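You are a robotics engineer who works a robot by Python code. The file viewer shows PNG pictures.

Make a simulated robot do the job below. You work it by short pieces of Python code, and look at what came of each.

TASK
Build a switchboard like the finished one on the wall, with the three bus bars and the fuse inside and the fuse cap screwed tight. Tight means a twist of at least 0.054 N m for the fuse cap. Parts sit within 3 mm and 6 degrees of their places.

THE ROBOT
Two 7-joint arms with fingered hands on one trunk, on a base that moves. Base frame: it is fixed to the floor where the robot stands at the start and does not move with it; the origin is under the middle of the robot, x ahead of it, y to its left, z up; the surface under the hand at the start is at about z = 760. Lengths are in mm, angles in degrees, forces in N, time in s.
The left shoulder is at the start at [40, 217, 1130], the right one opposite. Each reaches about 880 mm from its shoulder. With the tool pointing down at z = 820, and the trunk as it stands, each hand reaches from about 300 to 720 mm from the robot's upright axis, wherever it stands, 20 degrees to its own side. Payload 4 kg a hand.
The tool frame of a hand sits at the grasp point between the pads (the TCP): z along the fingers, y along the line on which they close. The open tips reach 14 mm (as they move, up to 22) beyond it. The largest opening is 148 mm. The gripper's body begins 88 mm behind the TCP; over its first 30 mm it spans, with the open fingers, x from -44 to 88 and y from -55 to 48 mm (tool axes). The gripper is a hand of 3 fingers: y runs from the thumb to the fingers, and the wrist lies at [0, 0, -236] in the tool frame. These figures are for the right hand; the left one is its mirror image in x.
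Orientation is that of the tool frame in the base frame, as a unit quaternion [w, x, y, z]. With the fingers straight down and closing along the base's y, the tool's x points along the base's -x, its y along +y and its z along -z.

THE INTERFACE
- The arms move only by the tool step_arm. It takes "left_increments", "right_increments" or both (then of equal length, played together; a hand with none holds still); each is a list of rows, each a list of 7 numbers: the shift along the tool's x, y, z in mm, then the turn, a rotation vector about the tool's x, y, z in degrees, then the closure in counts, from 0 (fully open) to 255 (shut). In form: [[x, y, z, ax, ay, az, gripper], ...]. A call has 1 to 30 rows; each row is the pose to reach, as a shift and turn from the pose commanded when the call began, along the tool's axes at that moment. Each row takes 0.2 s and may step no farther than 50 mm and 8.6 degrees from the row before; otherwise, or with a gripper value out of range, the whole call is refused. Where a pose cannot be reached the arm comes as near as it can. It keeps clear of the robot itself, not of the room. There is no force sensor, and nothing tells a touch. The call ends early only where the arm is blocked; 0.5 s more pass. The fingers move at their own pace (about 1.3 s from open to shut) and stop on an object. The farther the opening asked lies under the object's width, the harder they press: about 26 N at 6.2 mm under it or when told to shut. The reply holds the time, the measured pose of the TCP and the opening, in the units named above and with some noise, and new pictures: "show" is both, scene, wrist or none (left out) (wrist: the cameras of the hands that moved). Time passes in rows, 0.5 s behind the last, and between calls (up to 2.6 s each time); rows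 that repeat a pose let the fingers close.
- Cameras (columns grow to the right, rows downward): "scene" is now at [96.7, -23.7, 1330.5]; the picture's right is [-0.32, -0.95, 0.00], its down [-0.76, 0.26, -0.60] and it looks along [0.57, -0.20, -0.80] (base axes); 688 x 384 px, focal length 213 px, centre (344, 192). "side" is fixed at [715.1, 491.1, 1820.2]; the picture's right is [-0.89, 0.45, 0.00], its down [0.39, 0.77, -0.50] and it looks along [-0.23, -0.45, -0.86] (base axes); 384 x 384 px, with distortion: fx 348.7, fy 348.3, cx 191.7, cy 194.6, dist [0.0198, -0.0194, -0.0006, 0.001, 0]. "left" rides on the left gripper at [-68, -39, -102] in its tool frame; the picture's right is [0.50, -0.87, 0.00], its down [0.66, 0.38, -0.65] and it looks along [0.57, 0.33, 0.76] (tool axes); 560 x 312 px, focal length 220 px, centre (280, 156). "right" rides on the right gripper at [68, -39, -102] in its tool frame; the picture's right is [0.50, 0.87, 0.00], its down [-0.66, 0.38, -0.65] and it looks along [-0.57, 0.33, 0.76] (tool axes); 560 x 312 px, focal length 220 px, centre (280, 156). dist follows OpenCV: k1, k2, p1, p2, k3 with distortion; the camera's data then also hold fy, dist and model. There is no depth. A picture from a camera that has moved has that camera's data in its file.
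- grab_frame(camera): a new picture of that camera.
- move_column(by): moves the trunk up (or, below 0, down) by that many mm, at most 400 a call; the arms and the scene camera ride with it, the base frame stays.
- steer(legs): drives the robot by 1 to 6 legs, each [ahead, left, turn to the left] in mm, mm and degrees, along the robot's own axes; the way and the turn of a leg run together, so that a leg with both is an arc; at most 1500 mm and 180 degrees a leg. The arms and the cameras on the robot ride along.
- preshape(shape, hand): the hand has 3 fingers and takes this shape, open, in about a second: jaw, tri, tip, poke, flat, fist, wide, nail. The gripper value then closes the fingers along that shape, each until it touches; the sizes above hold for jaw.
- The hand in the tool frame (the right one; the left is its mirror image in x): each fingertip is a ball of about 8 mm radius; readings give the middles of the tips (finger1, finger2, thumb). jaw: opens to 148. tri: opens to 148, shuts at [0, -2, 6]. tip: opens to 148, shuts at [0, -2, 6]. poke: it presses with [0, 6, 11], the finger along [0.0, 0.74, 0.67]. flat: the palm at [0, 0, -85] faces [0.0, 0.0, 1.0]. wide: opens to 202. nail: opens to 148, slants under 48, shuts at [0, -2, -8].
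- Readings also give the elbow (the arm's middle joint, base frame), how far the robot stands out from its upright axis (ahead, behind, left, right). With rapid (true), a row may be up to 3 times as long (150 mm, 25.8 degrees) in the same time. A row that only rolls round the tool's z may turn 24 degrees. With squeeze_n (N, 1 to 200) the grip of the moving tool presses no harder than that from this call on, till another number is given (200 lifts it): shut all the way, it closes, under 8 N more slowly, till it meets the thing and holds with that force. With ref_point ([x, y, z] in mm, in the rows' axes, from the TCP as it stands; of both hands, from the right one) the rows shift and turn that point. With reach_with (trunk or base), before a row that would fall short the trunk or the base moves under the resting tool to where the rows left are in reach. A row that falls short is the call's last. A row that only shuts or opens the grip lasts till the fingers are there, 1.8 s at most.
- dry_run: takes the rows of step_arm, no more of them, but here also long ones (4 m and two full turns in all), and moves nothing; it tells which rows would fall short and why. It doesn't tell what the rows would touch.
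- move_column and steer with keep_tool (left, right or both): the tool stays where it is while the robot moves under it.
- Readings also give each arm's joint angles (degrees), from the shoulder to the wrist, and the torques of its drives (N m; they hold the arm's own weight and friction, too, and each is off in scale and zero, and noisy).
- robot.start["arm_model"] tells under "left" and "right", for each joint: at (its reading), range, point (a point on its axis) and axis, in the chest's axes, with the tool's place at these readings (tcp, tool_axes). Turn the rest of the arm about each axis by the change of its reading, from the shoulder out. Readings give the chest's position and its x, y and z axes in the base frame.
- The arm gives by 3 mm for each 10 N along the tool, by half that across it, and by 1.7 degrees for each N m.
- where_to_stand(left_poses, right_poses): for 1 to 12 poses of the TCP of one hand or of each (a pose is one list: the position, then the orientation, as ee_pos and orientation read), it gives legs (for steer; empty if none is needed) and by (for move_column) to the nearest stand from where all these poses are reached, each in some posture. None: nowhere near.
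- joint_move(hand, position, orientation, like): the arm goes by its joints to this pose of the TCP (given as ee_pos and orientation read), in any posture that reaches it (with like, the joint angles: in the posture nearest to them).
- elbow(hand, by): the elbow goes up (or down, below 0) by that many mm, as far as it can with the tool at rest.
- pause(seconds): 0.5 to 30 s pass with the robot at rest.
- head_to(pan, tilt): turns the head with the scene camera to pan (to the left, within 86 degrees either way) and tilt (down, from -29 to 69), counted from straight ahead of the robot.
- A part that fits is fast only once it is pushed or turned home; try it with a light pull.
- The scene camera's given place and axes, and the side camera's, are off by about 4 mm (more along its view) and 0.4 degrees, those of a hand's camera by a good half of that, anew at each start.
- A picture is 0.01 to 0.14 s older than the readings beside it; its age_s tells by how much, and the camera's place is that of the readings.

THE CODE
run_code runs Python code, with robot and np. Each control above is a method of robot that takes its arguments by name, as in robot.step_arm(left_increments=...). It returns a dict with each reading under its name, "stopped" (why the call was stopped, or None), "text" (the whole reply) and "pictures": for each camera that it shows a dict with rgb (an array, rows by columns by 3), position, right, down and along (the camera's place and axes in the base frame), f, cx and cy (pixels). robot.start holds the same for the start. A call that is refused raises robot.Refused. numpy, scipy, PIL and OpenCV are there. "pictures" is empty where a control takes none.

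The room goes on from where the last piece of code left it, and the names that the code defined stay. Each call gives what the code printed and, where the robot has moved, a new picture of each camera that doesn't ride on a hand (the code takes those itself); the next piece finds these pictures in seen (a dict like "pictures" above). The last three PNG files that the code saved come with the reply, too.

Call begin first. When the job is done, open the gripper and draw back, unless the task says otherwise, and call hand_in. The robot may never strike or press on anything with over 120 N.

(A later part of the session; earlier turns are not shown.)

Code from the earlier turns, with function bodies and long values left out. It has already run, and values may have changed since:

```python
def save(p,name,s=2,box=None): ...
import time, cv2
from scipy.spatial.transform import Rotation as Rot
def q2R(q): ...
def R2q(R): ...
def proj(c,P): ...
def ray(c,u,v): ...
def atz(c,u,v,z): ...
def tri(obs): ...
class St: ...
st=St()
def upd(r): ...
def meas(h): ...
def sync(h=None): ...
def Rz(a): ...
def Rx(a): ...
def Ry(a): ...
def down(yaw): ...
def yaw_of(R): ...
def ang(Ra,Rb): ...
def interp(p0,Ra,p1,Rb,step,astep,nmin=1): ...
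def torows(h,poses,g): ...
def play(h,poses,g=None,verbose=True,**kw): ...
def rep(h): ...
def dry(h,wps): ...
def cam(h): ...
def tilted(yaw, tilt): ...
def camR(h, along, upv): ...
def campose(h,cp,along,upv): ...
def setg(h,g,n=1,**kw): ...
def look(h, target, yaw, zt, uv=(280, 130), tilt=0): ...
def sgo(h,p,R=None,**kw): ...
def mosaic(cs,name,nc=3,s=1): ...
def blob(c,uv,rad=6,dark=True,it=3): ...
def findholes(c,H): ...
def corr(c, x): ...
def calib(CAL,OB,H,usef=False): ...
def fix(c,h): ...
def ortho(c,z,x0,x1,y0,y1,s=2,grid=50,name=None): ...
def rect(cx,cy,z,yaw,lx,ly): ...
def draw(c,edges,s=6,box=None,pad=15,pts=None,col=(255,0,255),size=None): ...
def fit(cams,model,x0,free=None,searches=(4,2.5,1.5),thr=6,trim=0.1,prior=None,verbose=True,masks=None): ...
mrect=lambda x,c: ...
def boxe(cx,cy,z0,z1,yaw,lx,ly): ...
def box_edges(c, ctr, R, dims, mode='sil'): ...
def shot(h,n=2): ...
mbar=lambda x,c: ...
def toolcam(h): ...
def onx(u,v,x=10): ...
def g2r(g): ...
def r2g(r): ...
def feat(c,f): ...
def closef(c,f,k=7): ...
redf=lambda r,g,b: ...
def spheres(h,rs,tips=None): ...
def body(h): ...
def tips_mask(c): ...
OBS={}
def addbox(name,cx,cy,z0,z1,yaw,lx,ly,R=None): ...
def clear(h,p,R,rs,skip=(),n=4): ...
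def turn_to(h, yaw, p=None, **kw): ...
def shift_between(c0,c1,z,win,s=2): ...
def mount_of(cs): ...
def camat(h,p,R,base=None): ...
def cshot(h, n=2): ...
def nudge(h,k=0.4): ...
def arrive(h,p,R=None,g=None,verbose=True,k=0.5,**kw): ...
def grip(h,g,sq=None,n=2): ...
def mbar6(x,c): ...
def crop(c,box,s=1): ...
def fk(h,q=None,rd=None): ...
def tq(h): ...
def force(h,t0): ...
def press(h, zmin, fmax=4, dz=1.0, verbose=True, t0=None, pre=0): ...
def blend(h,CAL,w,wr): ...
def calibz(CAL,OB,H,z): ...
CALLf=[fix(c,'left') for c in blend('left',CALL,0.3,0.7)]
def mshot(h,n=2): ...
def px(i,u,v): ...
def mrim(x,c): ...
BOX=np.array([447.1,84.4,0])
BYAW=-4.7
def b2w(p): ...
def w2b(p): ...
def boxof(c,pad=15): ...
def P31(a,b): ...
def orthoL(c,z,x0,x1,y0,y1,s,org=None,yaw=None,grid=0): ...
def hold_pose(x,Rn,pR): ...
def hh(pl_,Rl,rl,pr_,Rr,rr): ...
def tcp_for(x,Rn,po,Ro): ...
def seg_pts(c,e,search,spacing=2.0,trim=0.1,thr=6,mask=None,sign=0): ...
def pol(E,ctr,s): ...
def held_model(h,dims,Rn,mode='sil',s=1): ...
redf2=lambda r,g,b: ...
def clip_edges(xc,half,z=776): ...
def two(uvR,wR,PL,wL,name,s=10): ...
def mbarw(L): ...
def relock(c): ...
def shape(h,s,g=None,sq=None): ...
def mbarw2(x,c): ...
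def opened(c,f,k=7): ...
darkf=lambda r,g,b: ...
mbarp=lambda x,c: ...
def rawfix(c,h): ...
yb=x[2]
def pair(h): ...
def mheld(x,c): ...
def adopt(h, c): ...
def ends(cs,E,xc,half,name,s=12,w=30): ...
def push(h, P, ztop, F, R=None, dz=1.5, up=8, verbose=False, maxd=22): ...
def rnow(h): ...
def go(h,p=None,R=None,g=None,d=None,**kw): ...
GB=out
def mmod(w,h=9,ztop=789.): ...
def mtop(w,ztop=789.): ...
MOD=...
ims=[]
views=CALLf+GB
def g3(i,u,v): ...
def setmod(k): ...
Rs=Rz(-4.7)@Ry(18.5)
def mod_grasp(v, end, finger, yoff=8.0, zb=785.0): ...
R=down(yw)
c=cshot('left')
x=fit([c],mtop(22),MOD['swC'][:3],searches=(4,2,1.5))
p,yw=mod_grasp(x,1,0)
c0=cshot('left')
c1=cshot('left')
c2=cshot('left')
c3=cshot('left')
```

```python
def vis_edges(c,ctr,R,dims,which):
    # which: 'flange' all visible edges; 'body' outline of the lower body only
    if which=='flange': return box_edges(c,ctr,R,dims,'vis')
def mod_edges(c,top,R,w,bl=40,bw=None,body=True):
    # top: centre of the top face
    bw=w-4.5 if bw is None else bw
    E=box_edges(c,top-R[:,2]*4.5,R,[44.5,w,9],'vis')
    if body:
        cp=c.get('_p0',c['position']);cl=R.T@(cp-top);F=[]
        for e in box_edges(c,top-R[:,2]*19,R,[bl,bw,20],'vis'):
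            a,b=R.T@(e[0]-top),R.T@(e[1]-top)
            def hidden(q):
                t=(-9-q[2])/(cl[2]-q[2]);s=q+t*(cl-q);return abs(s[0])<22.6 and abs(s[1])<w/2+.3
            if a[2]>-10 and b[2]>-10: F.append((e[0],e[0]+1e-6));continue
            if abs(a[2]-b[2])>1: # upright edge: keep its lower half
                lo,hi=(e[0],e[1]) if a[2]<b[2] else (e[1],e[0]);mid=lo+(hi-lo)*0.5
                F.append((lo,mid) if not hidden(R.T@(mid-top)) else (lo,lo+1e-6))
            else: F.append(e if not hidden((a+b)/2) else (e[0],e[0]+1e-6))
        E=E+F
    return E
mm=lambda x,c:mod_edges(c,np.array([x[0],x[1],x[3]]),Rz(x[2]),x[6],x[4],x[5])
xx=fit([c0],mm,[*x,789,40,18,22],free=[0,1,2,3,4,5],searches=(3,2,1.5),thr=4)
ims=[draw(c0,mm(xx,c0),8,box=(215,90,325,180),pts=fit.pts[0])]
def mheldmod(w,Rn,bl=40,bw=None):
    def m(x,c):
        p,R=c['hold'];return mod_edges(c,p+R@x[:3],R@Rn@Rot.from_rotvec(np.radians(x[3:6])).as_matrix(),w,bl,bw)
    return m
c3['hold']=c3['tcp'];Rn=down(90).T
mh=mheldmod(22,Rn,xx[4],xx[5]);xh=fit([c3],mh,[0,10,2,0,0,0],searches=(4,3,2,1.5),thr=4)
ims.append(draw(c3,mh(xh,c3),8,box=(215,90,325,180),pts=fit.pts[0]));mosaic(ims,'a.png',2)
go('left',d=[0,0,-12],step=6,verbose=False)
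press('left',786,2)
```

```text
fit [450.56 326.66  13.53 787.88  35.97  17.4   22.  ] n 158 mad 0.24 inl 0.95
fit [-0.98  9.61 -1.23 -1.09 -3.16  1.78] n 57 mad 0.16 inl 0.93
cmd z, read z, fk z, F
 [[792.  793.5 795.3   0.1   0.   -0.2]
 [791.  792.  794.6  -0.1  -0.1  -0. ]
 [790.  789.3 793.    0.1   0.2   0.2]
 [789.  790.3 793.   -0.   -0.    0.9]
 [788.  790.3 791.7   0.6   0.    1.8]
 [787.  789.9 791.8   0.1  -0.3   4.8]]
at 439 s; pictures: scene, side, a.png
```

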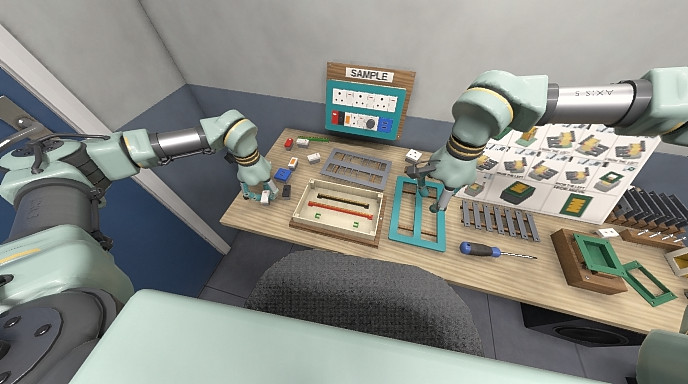

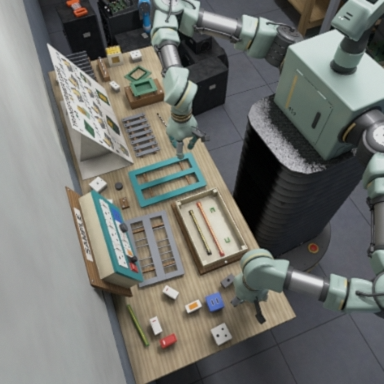

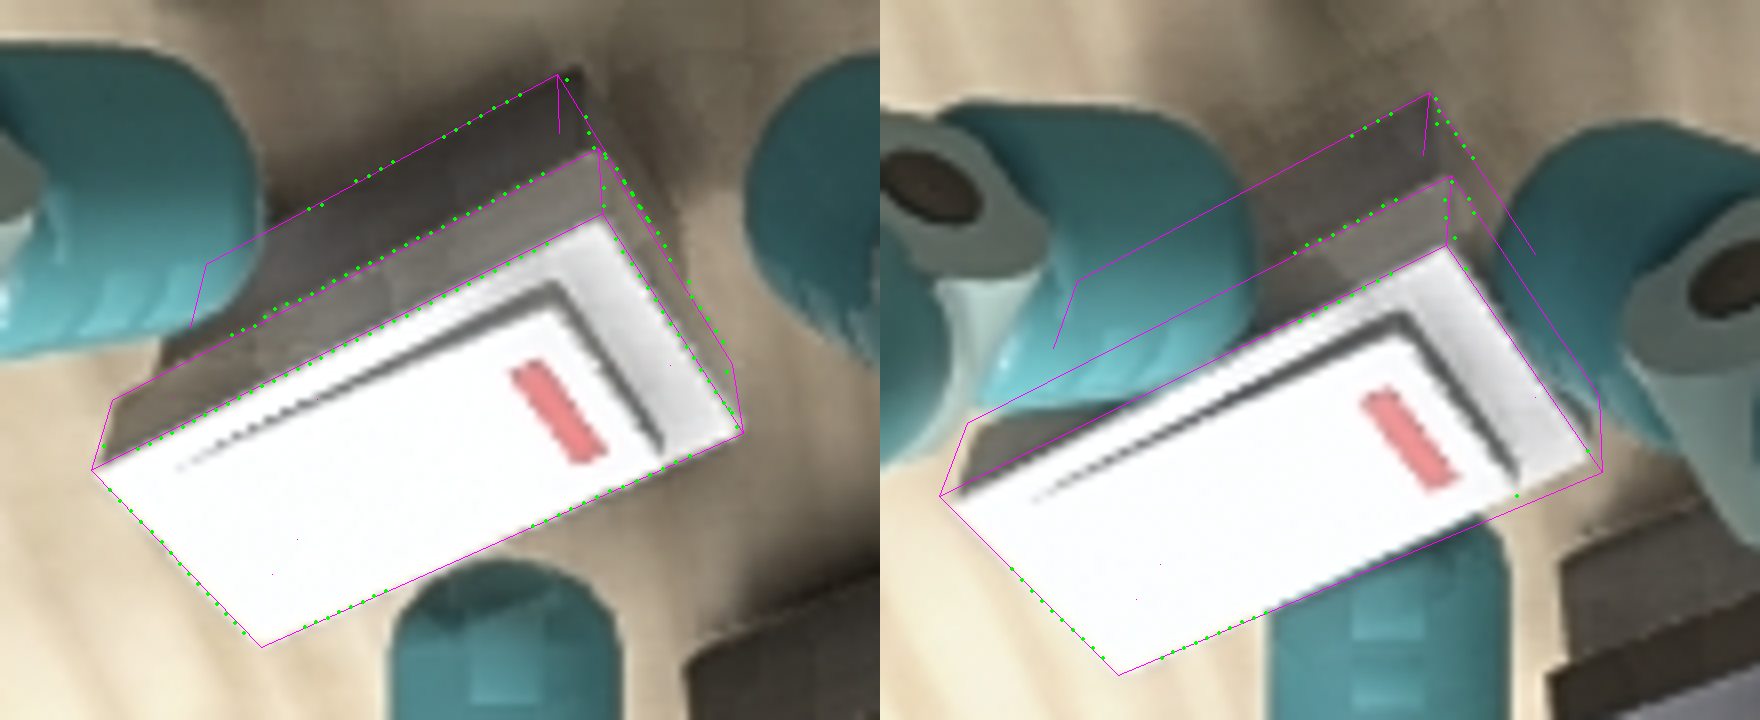

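```python
p=st.cmd['left'][0].copy();p[2]=790;go('left',p,verbose=False)
grip('left',r2g(30),n=3)
go('left',d=[0,0,35],step=10,hold=1,verbose=False)
c=cshot('left');x=fit([c],mtop(22),x,searches=(6,4,2,1.5));MOD['swC'][:3]=x;setmod('swC')
go('left',[430,300,900],verbose=False)
Ss=robot.grab_frame(camera='scene')['pictures']['scene'];Sd=robot.grab_frame(camera='side')['pictures']['side']
ims=[]
for z in(900,950,1000):
    ims+= [ortho(Ss,z,50,400,-300,300,1.2),ortho(Sd,z,50,400,-300,300,1.2)]
mosaic(ims,'a.png',2)
print(st.last['chest position'],st.last['robot x, y, heading'])
print(robot.where_to_stand(left_poses=[[728,280,791,*R2q(down(238))],[776,300,775,*R2q(down(265))]]))
```

```text
left grip 179.1891891891892 w 43.8 tips [[-26.4, 14.5, 6.2], [26.1, 14.3, 6.2], [-0.6, -30.1, 6.0]]
fit [447.52 326.68  13.08] n 68 mad 0.19 inl 1.00
[5.8, -1.5, 1121.2] [3.2, -5.0, 0.2]
{'stopped': None, 'text': 'legs: [[150.0, 75.0, 0.0], [0.0, 0.0, -30.0]]\nby: -200.0', 'legs': [[150.0, 75.0, 0.0], [0.0, 0.0, -30.0]], 'by': -200.0, 'pictures': {}}
at 443 s; pictures: scene, side, a.png
```

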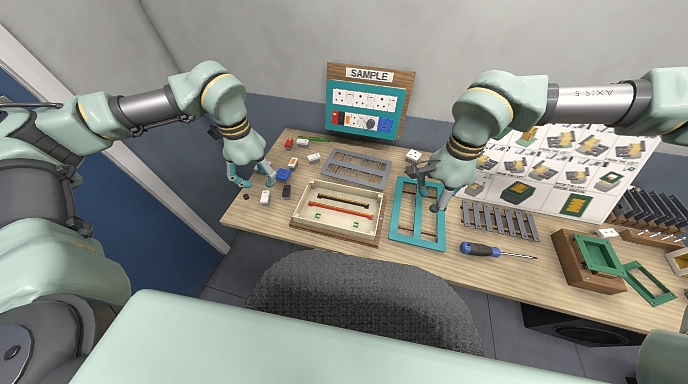

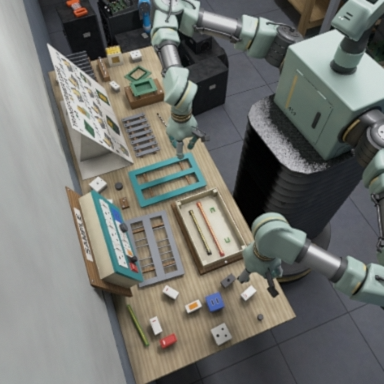

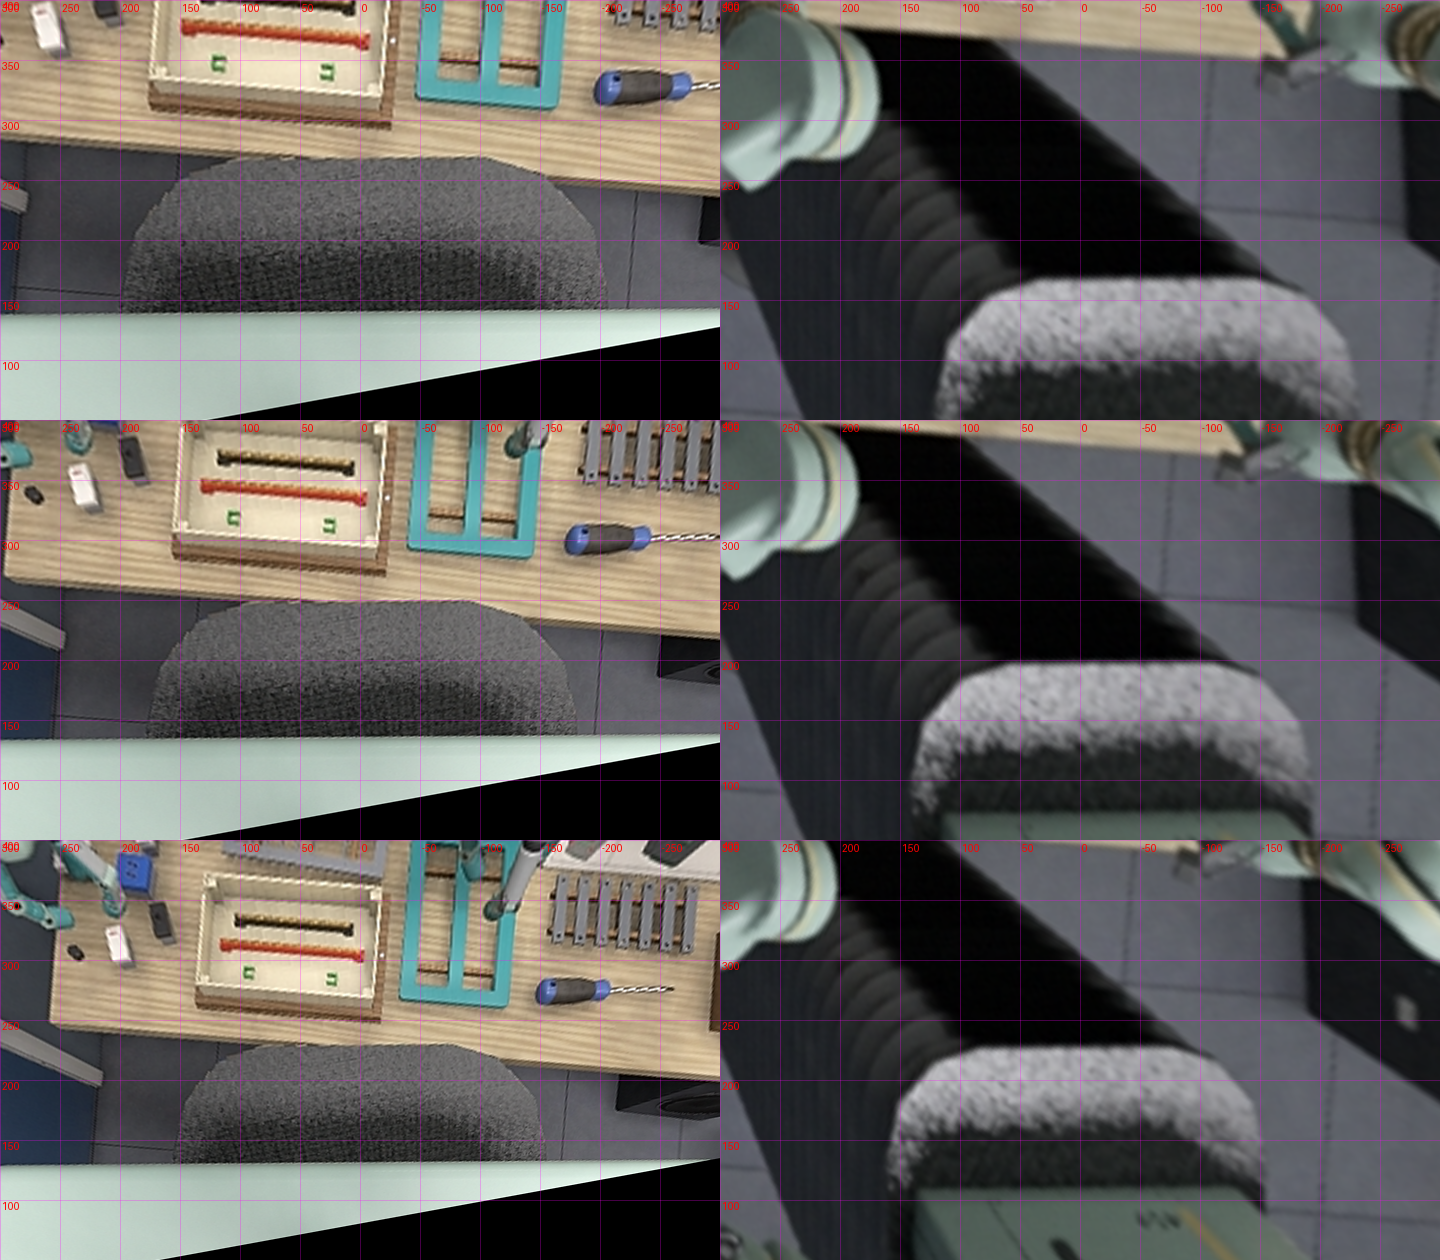

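```python
def drive(x,y,hd):
    x0,y0,h0=st.last['robot x, y, heading'];d=Rz(-h0)@np.array([x-x0,y-y0,0])
    legs=[]
    if np.linalg.norm(d)>3: legs.append([float(d[0]),float(d[1]),0])
    if abs(hd-h0)>0.5: legs.append([0,0,float(hd-h0)])
    r=upd(robot.steer(legs=legs));sync();print(r['stopped'],st.last['robot x, y, heading'],st.last['left_ee_pos'],st.last['right_ee_pos'])
go('left',[400,300,920],verbose=False)
drive(50,150,-40)
upd(robot.head_to(pan=40,tilt=50))
print(st.last['left_joint angles'],yaw_of(st.cmd['left'][1]))
for e,f in((1,1),(1,2),(-1,0),(-1,1),(-1,2)):
    p,yw=mod_grasp(MOD['swA'],e,f,yoff=10);print(e,f,p,yw%360,clear('left',p,down(yw),27,skip=['swA']))
```

```text
None [45.7, 153.2, -39.6] [549.1, 128.4, 920.4] [280.6, -235.7, 918.9]
[91.5, 62.5, -84.5, 123.4, -125.3, 117.3, 34.5] 63.08755443249619
1 1 [728.   277.75 791.  ] 117.98189615616157 [(24.2, 'red'), (26.3, 'wall'), (28.8, 'sboard'), (31.1, 'sample')]
1 2 [728.   277.75 791.  ] 237.98189615616155 [(24.2, 'red'), (26.3, 'wall'), (28.8, 'sboard'), (31.1, 'sample')]
-1 0 [728.7  297.74 791.  ] 177.98189615616155 [(-7.6, 'red'), (27.2, 'wall'), (44.4, 'swB'), (50.2, 'sample')]
-1 1 [728.7  297.74 791.  ] 297.98189615616155 [(-7.6, 'red'), (2.9, 'sample'), (27.2, 'wall'), (34.6, 'sboard')]
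-1 2 [728.7  297.74 791.  ] 57.981896156161554 [(-7.6, 'red'), (-0.7, 'wall'), (44.4, 'swB'), (50.2, 'sample')]
at 449 s; pictures: scene, side
```

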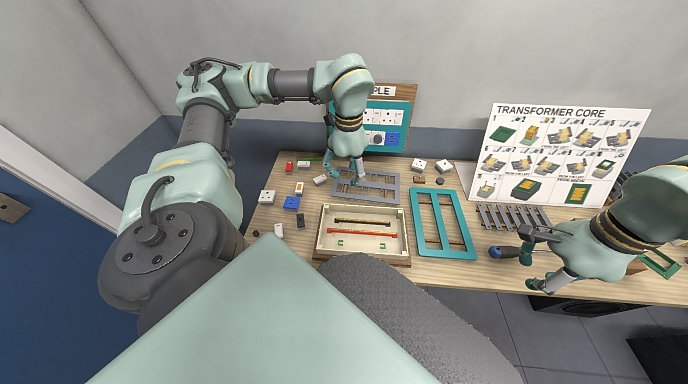

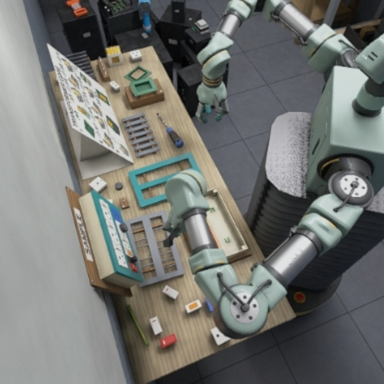

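```python
def uyaw(h):
    y0=yaw_of(st.cmd[h][1]);q7=st.last[h+'_joint angles'][6];hd=st.last['robot x, y, heading'][2]
    est=((120-q7) if h=='right' else (75+q7))+hd
    return y0+360*round((est-y0)/360.)
def turn_to(h,yaw,p=None,g=None,**kw):
    y0=uyaw(h);p0=st.cmd[h][0];p=p0 if p is None else np.array(p,float)
    n=max(1,int(np.ceil(abs(yaw-y0)/100)))
    for k in range(1,n+1):
        r=sgo(h,p0+(p-p0)*k/n,down(y0+(yaw-y0)*k/n),g=g,**kw)
        if r is None or st.stopped: raise RuntimeError('turn failed')
def tips_mask(c):
    p,R=c['tcp'];m=np.zeros(c['rgb'].shape[:2],np.uint8);core=m.copy()
    for s in spheres(c['hand'],[np.linalg.norm(t[:2]) for t in c['tips']],c['tips']):
        P=p+R@s[:3];z=(P-c['position'])@c['along']
        if z>15:
            uv=proj(c,P);cv2.circle(m,(int(uv[0]),int(uv[1])),int(s[3]*c['f']/z*1.2+3),1,-1)
            if s[2]<-10: cv2.circle(core,(int(uv[0]),int(uv[1])),int(s[3]*c['f']/z*1.05+1),1,-1)
    a=c['rgb'].astype(float);r,g,b=a[...,0],a[...,1],a[...,2]
    teal=(g>r*1.25+4)&(b>r*1.2+4)&(b<g*1.3+5)&(m>0)
    teal=cv2.morphologyEx(teal.astype(np.uint8),cv2.MORPH_OPEN,np.ones((2,2),np.uint8))
    teal=cv2.dilate(teal,cv2.getStructuringElement(cv2.MORPH_ELLIPSE,(7,7)))
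    out=(teal>0)|(core>0);out[274:,170:390]=True
    return out
def hover_mod(h,k,end,finger,yaw,yoff=10,ro=28,hz=35,zb=785.0):
    v=MOD[k];p,yw=mod_grasp(v,end,finger,yoff,zb);yw+=360*round((yaw-yw)/360)
    print('clear',clear(h,p,down(yw),ro,skip=[k]))
    arrive(h,p+[0,0,hz],down(yw),g=r2g(ro))
    c=cshot(h);x=fit([c],mtop(v[3]),v[:3],searches=(4,2,1.5))
    im=draw(c,mtop(v[3])(x,0),2.5,box=(0,0,560,312),pts=fit.pts[0]);im.save('a.png')
    ok=np.abs(x-v[:3]).max()<3 and fit.inl>0.8 and fit.n>25
    return x,ok,yw
p,yw=mod_grasp(MOD['swA'],1,1,10);yw%=360
turn_to('left',yw,[600,290,880],g=r2g(28))
print(dry('left',[(p+[0,0,60],down(yw)),(p,down(yw))]))
go('left',p+[-20,0,70],verbose=False)
x,ok,yw=hover_mod('left','swA',1,1,yw);print(ok,st.last['left_elbow'])
```

```text
left t451 p [598.1 290.  878.6] err [-1.9  0.  -1.4] aerr [-0.31 -0.08 -0.5 ] yaw 117.5 w 40.2 q [80, 88, -81, 121, -125, 108, 65]
every row is in reach
left fingertips at the last pose, as now bent (base frame): [[704.0, 291.0, 784.0], [727.0, 249.0, 784.0], [753.0, 289.0, 784.0]]
clear [(23.9, 'red'), (26.3, 'wall'), (28.6, 'sboard'), (31.1, 'sample')]
left t454 p [728.5 278.  826.9] err [0.5  0.25 0.9 ] aerr [-0.2   0.12  0.01] yaw 118.0 w 40.2 q [77, 75, -84, 88, -124, 100, 50]
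fit [728.36 288.15 -92.09] n 88 mad 0.33 inl 0.66
False [531.0, 478.9, 1098.0]
at 454 s; pictures: scene, side, a.png
```

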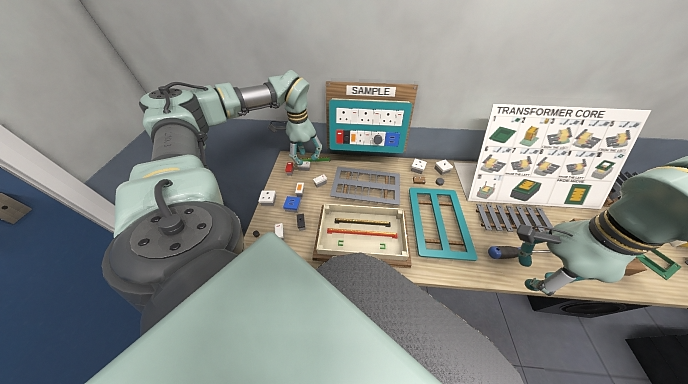

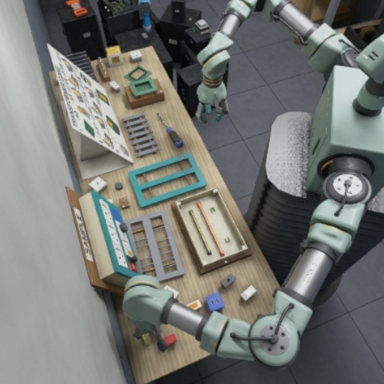

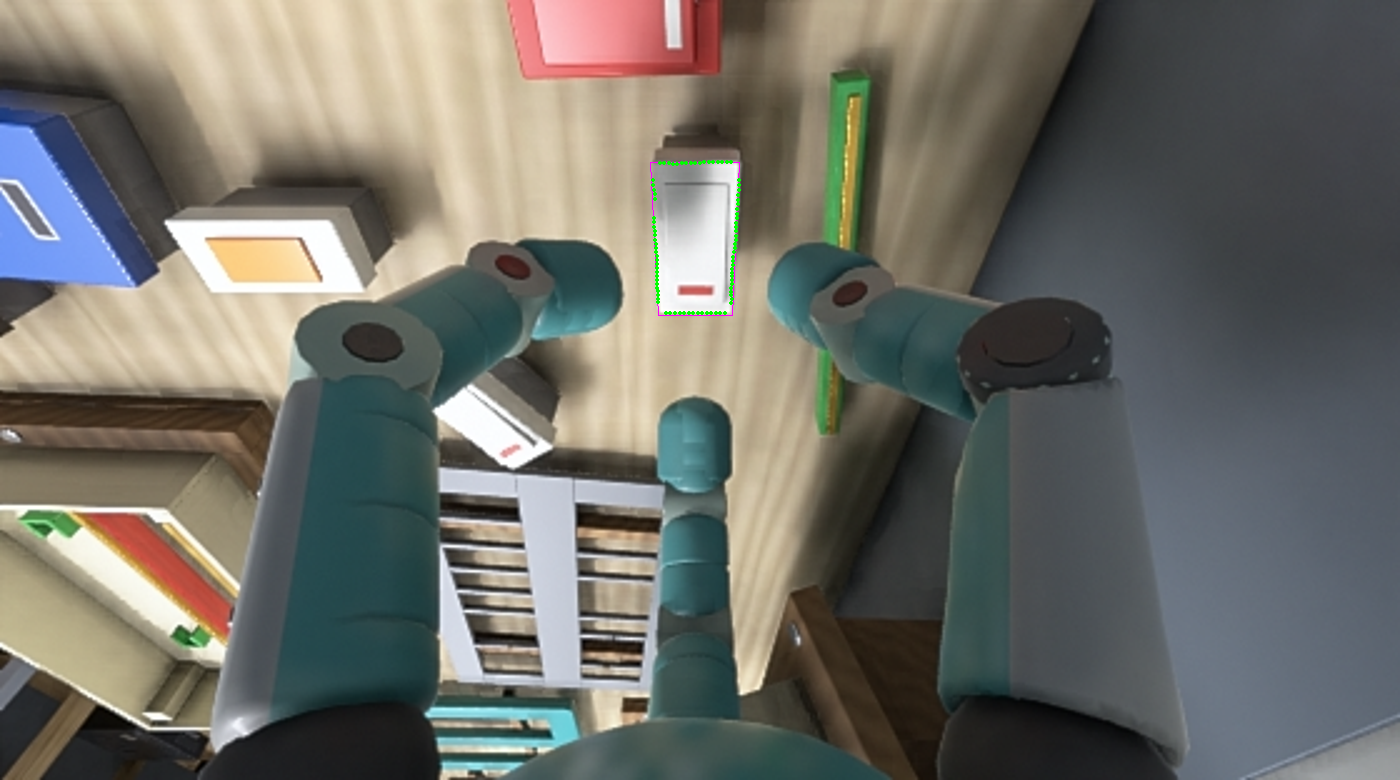

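```python
def take_mod(h,k,x,end,finger,yaw,yoff=10,zb=785.0,sq=6,lift=15):
    p,yw=mod_grasp(x,end,finger,yoff,zb);yw+=360*round((yaw-yw)/360)
    go(h,p+[0,0,12],down(yw),verbose=False)
    go(h,p,step=6,hold=1,verbose=False)
    c0=cshot(h)
    grip(h,255,sq,n=4)
    go(h,d=[0,0,lift],step=6,hold=2,verbose=False);print(st.last[h+'_fingertips']);c1=cshot(h)
    mosaic([crop(k_,(200,70,360,210)) for k_ in(c0,c1)],'b.png',2,5)
    return c0,c1
c0,c1=take_mod('left','swA',x,1,1,yw)
```

```text
left grip 255 w 22.9 tips [[-16.5, 9.9, 5.9], [14.5, 7.9, 5.8], [-0.8, -20.6, 6.1]]
[[-16.5, 9.9, 5.9], [14.5, 7.9, 5.8], [-0.8, -20.6, 6.1]]
at 458 s; pictures: scene, side, b.png
```

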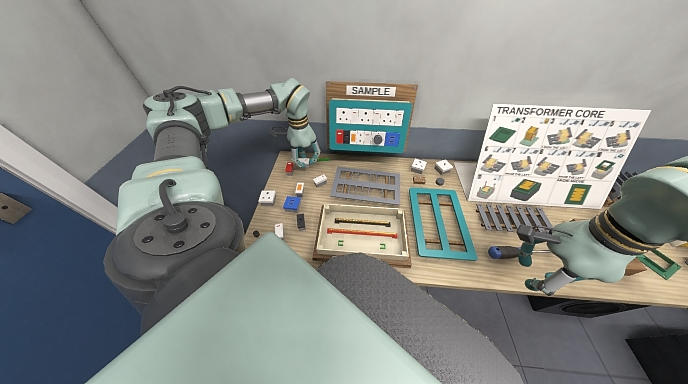

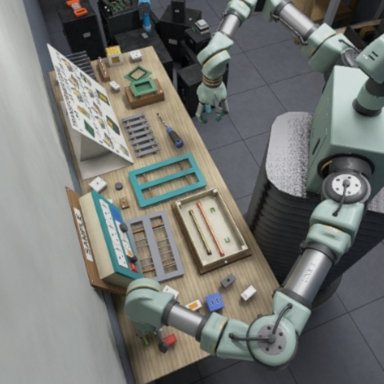

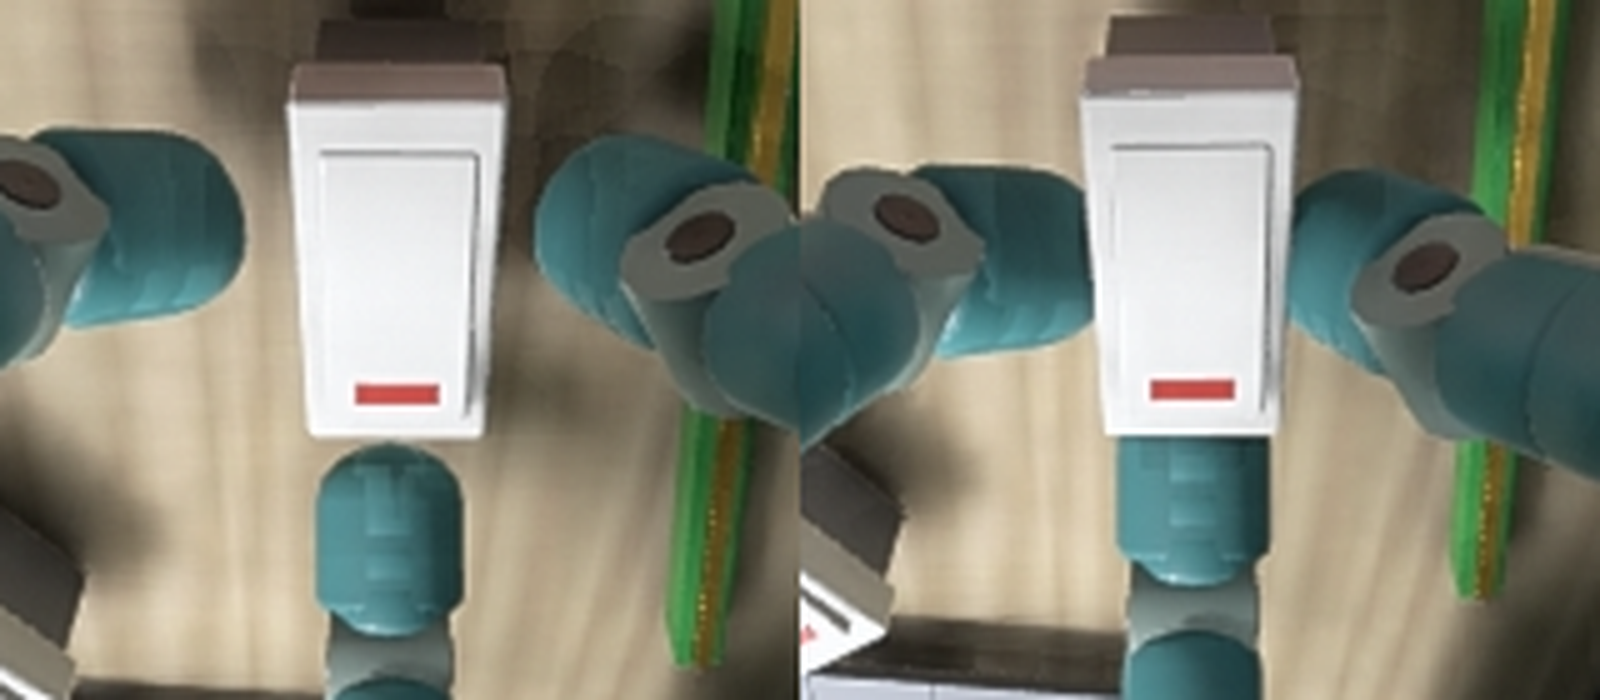

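```python
go('left',d=[-30,0,50],step=15,verbose=False)
for P in([385,300],[655,362],[400,290]):
    for y_ in(118,):
        print(P,clear('left',[*P,791],down(y_),28,skip=['swA']));print(dry('left',[([*P,850],down(y_)),([*P,791],down(y_))]))
```

```text
[385, 300] [(4.1, 'swC'), (31.2, 'wallF'), (31.2, 'wallL'), (37.0, 'boxframe')]
left hand would fall short: row 1, 2 (row 1: joint 4 at its end (1 is at the shoulder); short by 103.0 mm and 0.0 degrees; the last pose is in reach with the trunk moved by 150.0 mm; with reach_with the robot looks for a place from which the rows are in reach)
left fingertips at the last pose, as now bent (base frame): [[369.0, 311.0, 785.0], [384.0, 283.0, 785.0], [402.0, 310.0, 785.0]]
[655, 362] [(16.9, 'red'), (19.5, 'sockL'), (25.8, 'ind'), (59.6, 'swB')]
every row is in reach
left fingertips at the last pose, as now bent (base frame): [[639.0, 373.0, 785.0], [654.0, 344.0, 785.0], [673.0, 371.0, 785.0]]
[400, 290] [(-2.7, 'swC'), (24.3, 'wallL'), (25.9, 'wallF'), (29.5, 'boxframe')]
left hand would fall short: row 1, 2 (row 1: joint 4 at its end (1 is at the shoulder); short by 88.0 mm and 0.0 degrees; the last pose is in reach with the trunk moved by 150.0 mm; with reach_with the robot looks for a place from which the rows are in reach)
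left fingertips at the last pose, as now bent (base frame): [[384.0, 301.0, 785.0], [399.0, 273.0, 785.0], [417.0, 300.0, 785.0]]
at 460 s; pictures: scene, side
```

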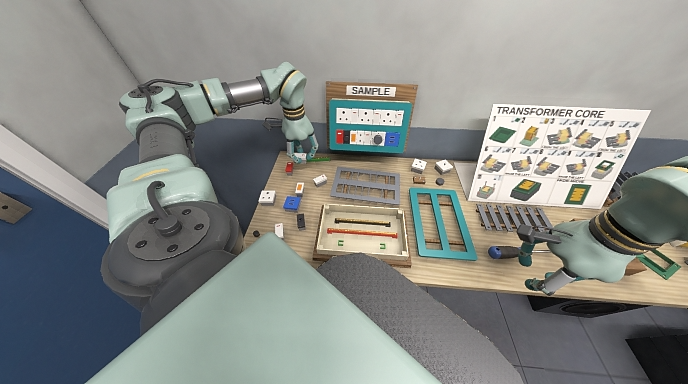

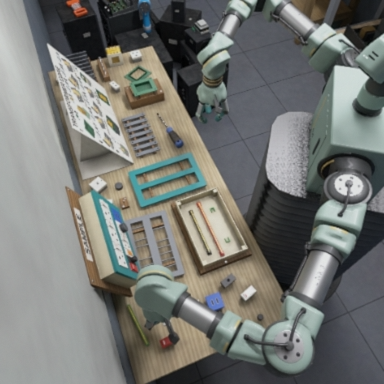

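```python
go('left',[650,356,830],step=20,verbose=False)
go('left',[650,356,795],step=8,hold=1,verbose=False)
press('left',786,2,verbose=False)
p=st.cmd['left'][0].copy();print(p);go('left',p+[0,0,1.5],verbose=False)
grip('left',r2g(29),n=3)
go('left',d=[0,0,35],step=10,hold=1,verbose=False)
c=cshot('left');x=fit([c],mtop(22),[650,366,-92],searches=(6,4,2,1.5));MOD['swA'][:3]=x;setmod('swA')
greenf=lambda r,g,b:100+(g-r)*1.0
gcs=[closef(k,greenf,7) for k in(c0,c1)+tuple(GB)]
GBx=fit(gcs,mbarp,[775,259,1.6,8,128,10.5],free=[0,1,2],searches=(4,3,2),thr=8)
draw(c1,mbarp(GBx,c1),4,pts=fit.pts[1]).save('a.png')
yb=GBx[2]
for off in(30,35,40,45):
  for al in(0,5,8):
    Rg=Rz(yb)@Ry(-al)@down(270);pg=np.array([GBx[0],GBx[1],768.5])+Rz(yb)@[0,off,0]-Rg@np.array([0,-4,6.])
    print(off,al,pg,clear('left',pg,Rg,22))
```

```text
[650. 356. 788.]
left grip 182.63513513513513 w 41.5 tips [[-24.6, 14.3, 6.2], [24.8, 15.0, 6.7], [-0.6, -29.1, 5.0]]
fit [650.57 367.2  -92.54] n 93 mad 0.33 inl 0.74
fit [775.36 258.61   4.02   8.   128.    10.5 ] n 351 mad 0.25 inl 0.93
Traceback (most recent call last):
  File "code75", line 12, in <module>
    draw(c1,mbarp(GBx,c1),4,pts=fit.pts[1]).save('a.png')
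    ~~~~^^^^^^^^^^^^^^^^^^^^^^^^^^^^^^^^^^^
  File "code18", line 17, in draw
    uv=np.array([proj(c,p) for e in edges for p in e]);lo=uv.min(0)-pad;hi=uv.max(0)+pad
                 ~~~~^^^^^
  File "code2", line 10, in proj
    P=np.asarray(P,float); d=P-np.asarray(c['position'])
ValueError: setting an array element with a sequence. The requested array has an inhomogeneous shape after 1 dimensions. The detected shape was (2,) + inhomogeneous part.
at 470 s; pictures: scene, side
```

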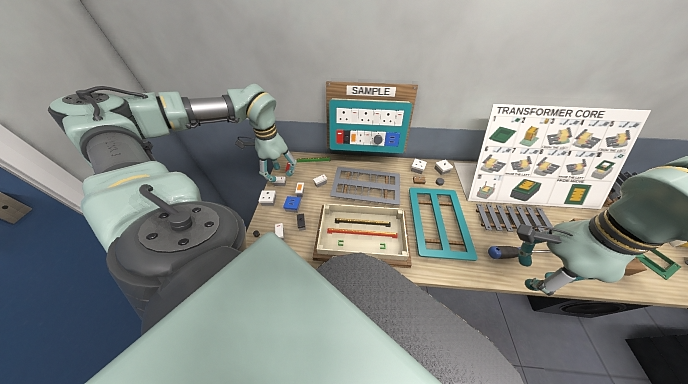

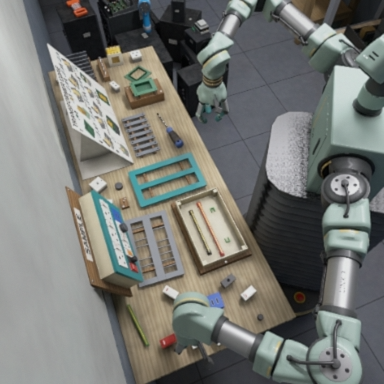

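```python
_draw=draw
def draw(c,edges,*a,**k): return _draw(c,[e[:2] for e in edges],*a,**k)
draw(c1,mbarp(GBx,c1),4,pts=fit.pts[1]).save('a.png')
print('table back edge',atz(c1,400,60,760) )
yb=GBx[2]
def bar_grasp(b,off,al,k,side=270):
    Rt=Rz(b[2])@Ry(-al);Rg=Rt@down(side+120*k);pg=np.array([b[0],b[1],769.0])+Rz(b[2])@[0,off,0]+Rt@np.array([4 if side==270 else -4,0,6.])
    return pg,Rg
for off in(10,20,30):
  for al in(0,5,8):
    pg,Rg=bar_grasp(GBx,off,al,2);print(off,al,pg,clear('left',pg,Rg,22))
save(c1,'b.png',2.5)
```

```text
table back edge [807.63 307.94 760.  ]
10 0 [778.64 268.87 775.  ] [(-24.9, 'wall'), (17.0, 'sboard'), (19.9, 'sample'), (52.3, 'red')]
10 5 [778.11 268.83 775.33] [(-4.0, 'wall'), (16.7, 'sample'), (23.5, 'sboard'), (51.9, 'red')]
10 8 [777.77 268.81 775.5 ] [(4.1, 'wall'), (15.7, 'sample'), (24.1, 'sboard'), (51.8, 'red')]
20 0 [777.94 278.84 775.  ] [(-23.4, 'wall'), (26.3, 'sboard'), (29.8, 'sample'), (42.4, 'red')]
20 5 [777.41 278.8  775.33] [(-2.5, 'wall'), (26.6, 'sample'), (33.4, 'sboard'), (41.9, 'red')]
20 8 [777.07 278.78 775.5 ] [(5.6, 'wall'), (25.7, 'sample'), (33.0, 'sboard'), (41.8, 'red')]
30 0 [777.24 288.82 775.  ] [(-21.9, 'wall'), (32.6, 'red'), (35.7, 'sboard'), (39.7, 'sample')]
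30 5 [776.7  288.78 775.33] [(-1.0, 'wall'), (32.0, 'red'), (36.6, 'sample'), (43.4, 'sboard')]
30 8 [776.37 288.76 775.5 ] [(7.1, 'wall'), (31.8, 'red'), (35.7, 'sample'), (41.8, 'sboard')]
at 470 s; pictures: a.png, b.png
```

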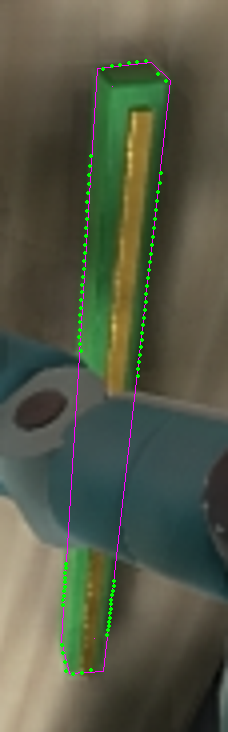

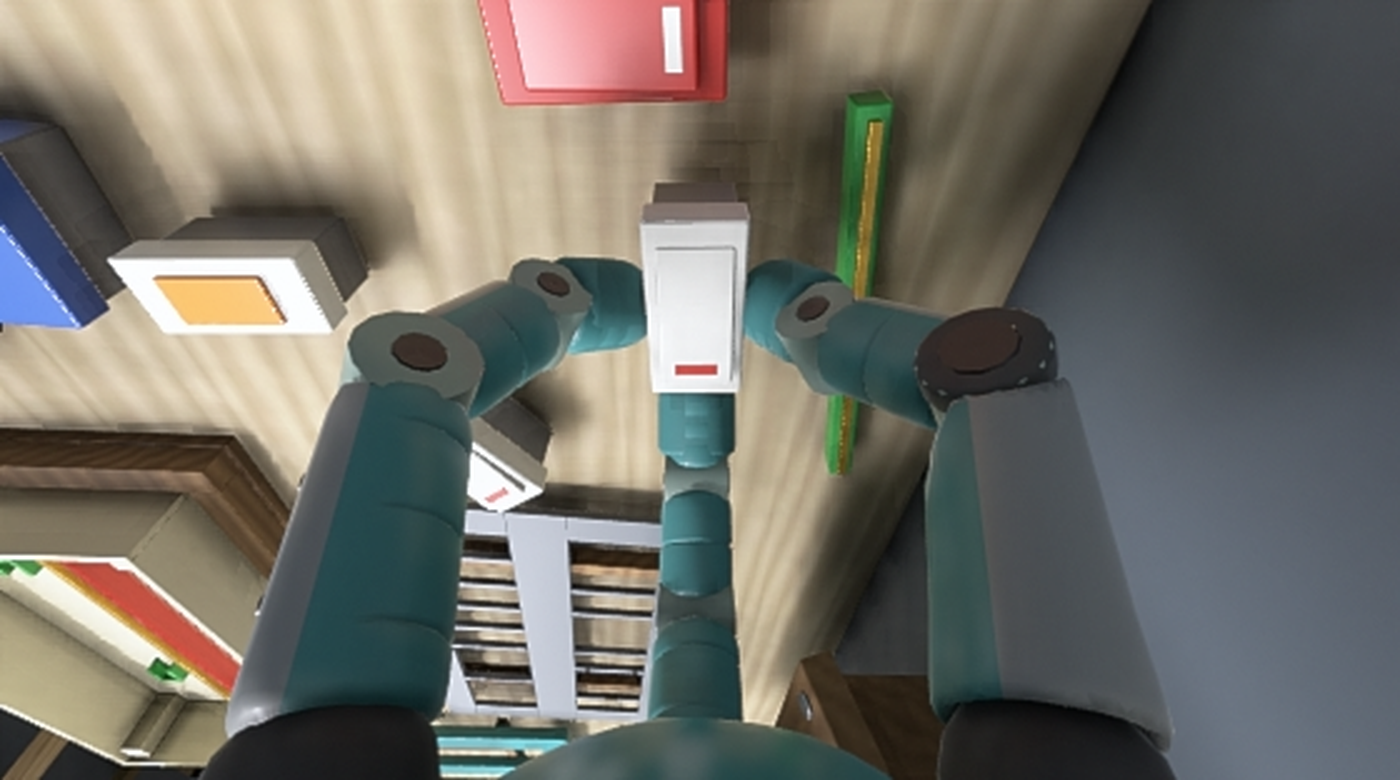

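```python
print('table back edge',[atz(c1,u/2.5,v/2.5,760) for u,v in((1145,0),(1005,305),(845,620))])
pg,Rg=bar_grasp(GBx,8,7,2)
pv=pg+[-45,0,45]
print(dry('left',[(pv,Rg),(pg+[-6,0,35],Rg),(pg,Rg)]))
go('left',[690,310,850],down(150),g=r2g(22),verbose=False)
go('left',pv,Rg,verbose=False)
arrive('left',pg+[-5,0,30],Rg,step=12)
c=cshot('left');x=fit([closef(c,greenf,7)],mbarp,GBx,free=[0,1,2],searches=(4,3,2),thr=8)
draw(c,mbarp(x,c),2.5,box=(0,0,560,312),pts=fit.pts[0]).save('a.png')
save(robot.grab_frame(camera='side')['pictures']['side'],'b.png',8,(90,260,220,384))
```

```text
table back edge [array([829.35, 338.8 , 760.  ]), array([824.09, 260.78, 760.  ]), array([801.78,  57.29, 760.  ])]
every row is in reach
left fingertips at the last pose, as now bent (base frame): [[750.0, 265.0, 766.0], [794.0, 242.0, 771.0], [791.0, 293.0, 772.0]]
left t474 p [773.8 265.8 806.2] err [ 0.77 -1.02  0.76] aerr [-0.01 -0.19 -0.2 ] yaw 154.0 w 28.9 q [72, 71, -81, 82, -128, 92, 88]
fit [775.17 258.69   4.33   8.   128.    10.5 ] n 154 mad 0.28 inl 0.99
at 474 s; pictures: scene, side, a.png, b.png
```

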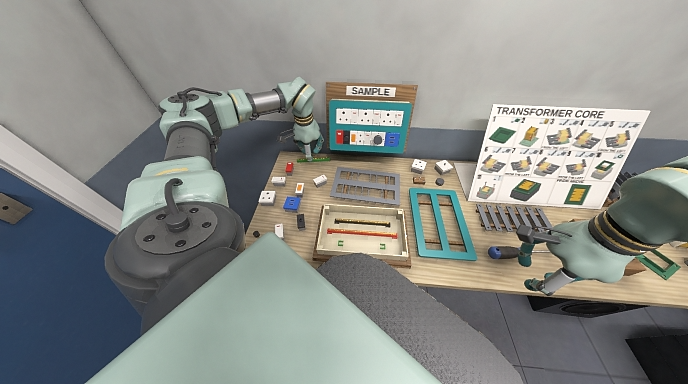

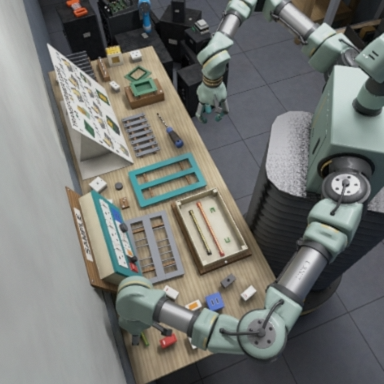

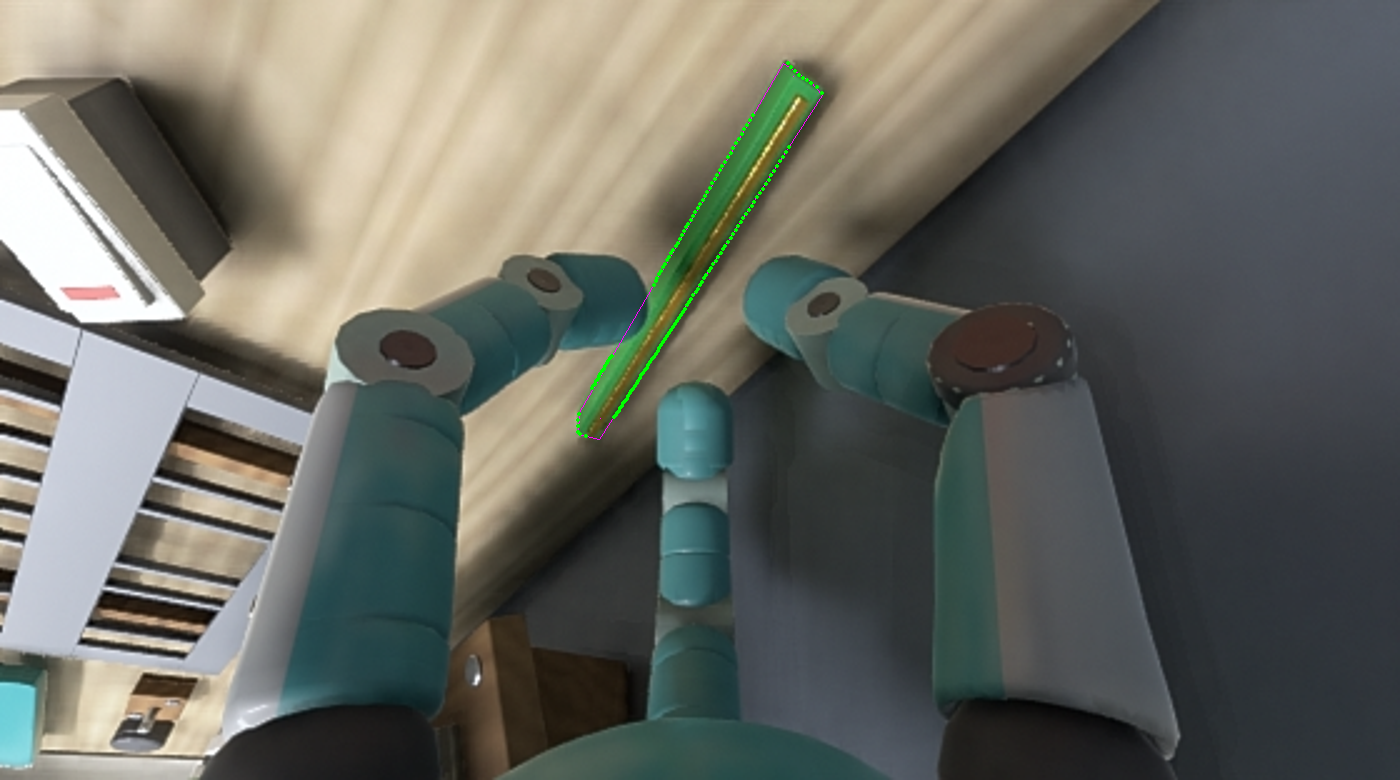

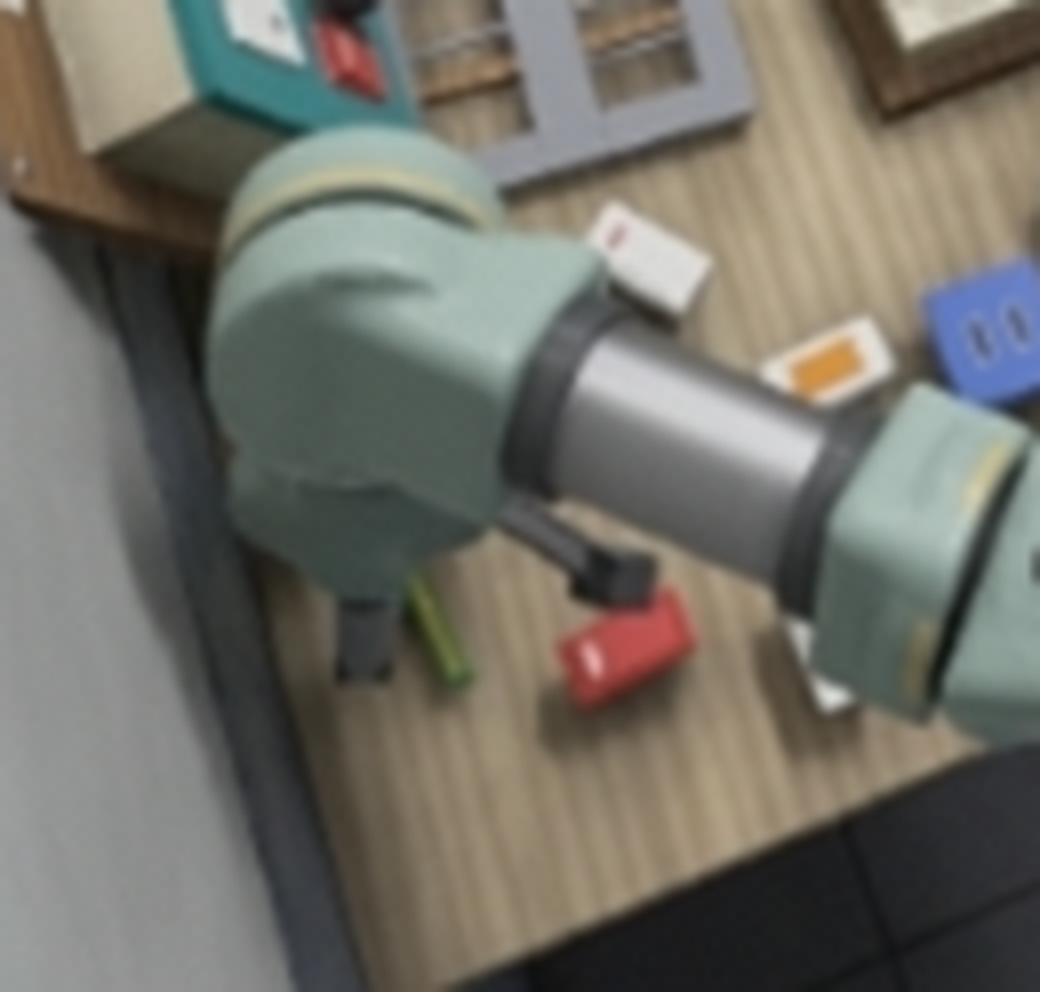

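```python
pg,Rg=bar_grasp(x,5,4,2)
go('left',pg+[0,0,18],Rg,hold=1,verbose=False)
go('left',pg+[0,0,6],step=6,hold=1)
press('left',772,2.2)
p=st.cmd['left'][0];go('left',p+[0,0,1.0],verbose=False)
grip('left',255,4,n=4);c1=cshot('left')
go('left',d=[-6,0,16],step=6,hold=3,verbose=False);print(st.last['left_fingertips']);c2=cshot('left')
mosaic([crop(k,(180,0,420,240)) for k in(c1,c2)],'b.png',2,3)
```

```text
left t476 p [778.8 263.8 782.1] err [ 0.44 -0.14  0.84] aerr [ 0.09  0.02 -0.01] yaw 154.4 w 28.9 q [70, 68, -81, 75, -125, 91, 85]
cmd z, read z, fk z, F
 [[779.3 779.6 783.9   0.1  -0.2  -0.3]
 [778.3 780.2 783.6   0.2  -0.2  -0.5]
 [777.3 777.2 782.6   0.    0.1  -0. ]
 [776.3 777.5 781.3   0.1  -0.2  -0.5]
 [775.3 776.9 780.3   0.   -0.1  -0.2]
 [774.3 774.5 779.5  -0.4   0.7   2.3]]
left grip 255 w 7.5 tips [[-13.7, 7.8, 5.8], [8.2, 3.7, 4.3], [-0.1, -8.3, 5.4]]
[[-14.4, 8.0, 5.7], [8.2, 3.7, 4.3], [-0.1, -8.3, 5.4]]
at 483 s; pictures: scene, side, b.png
```

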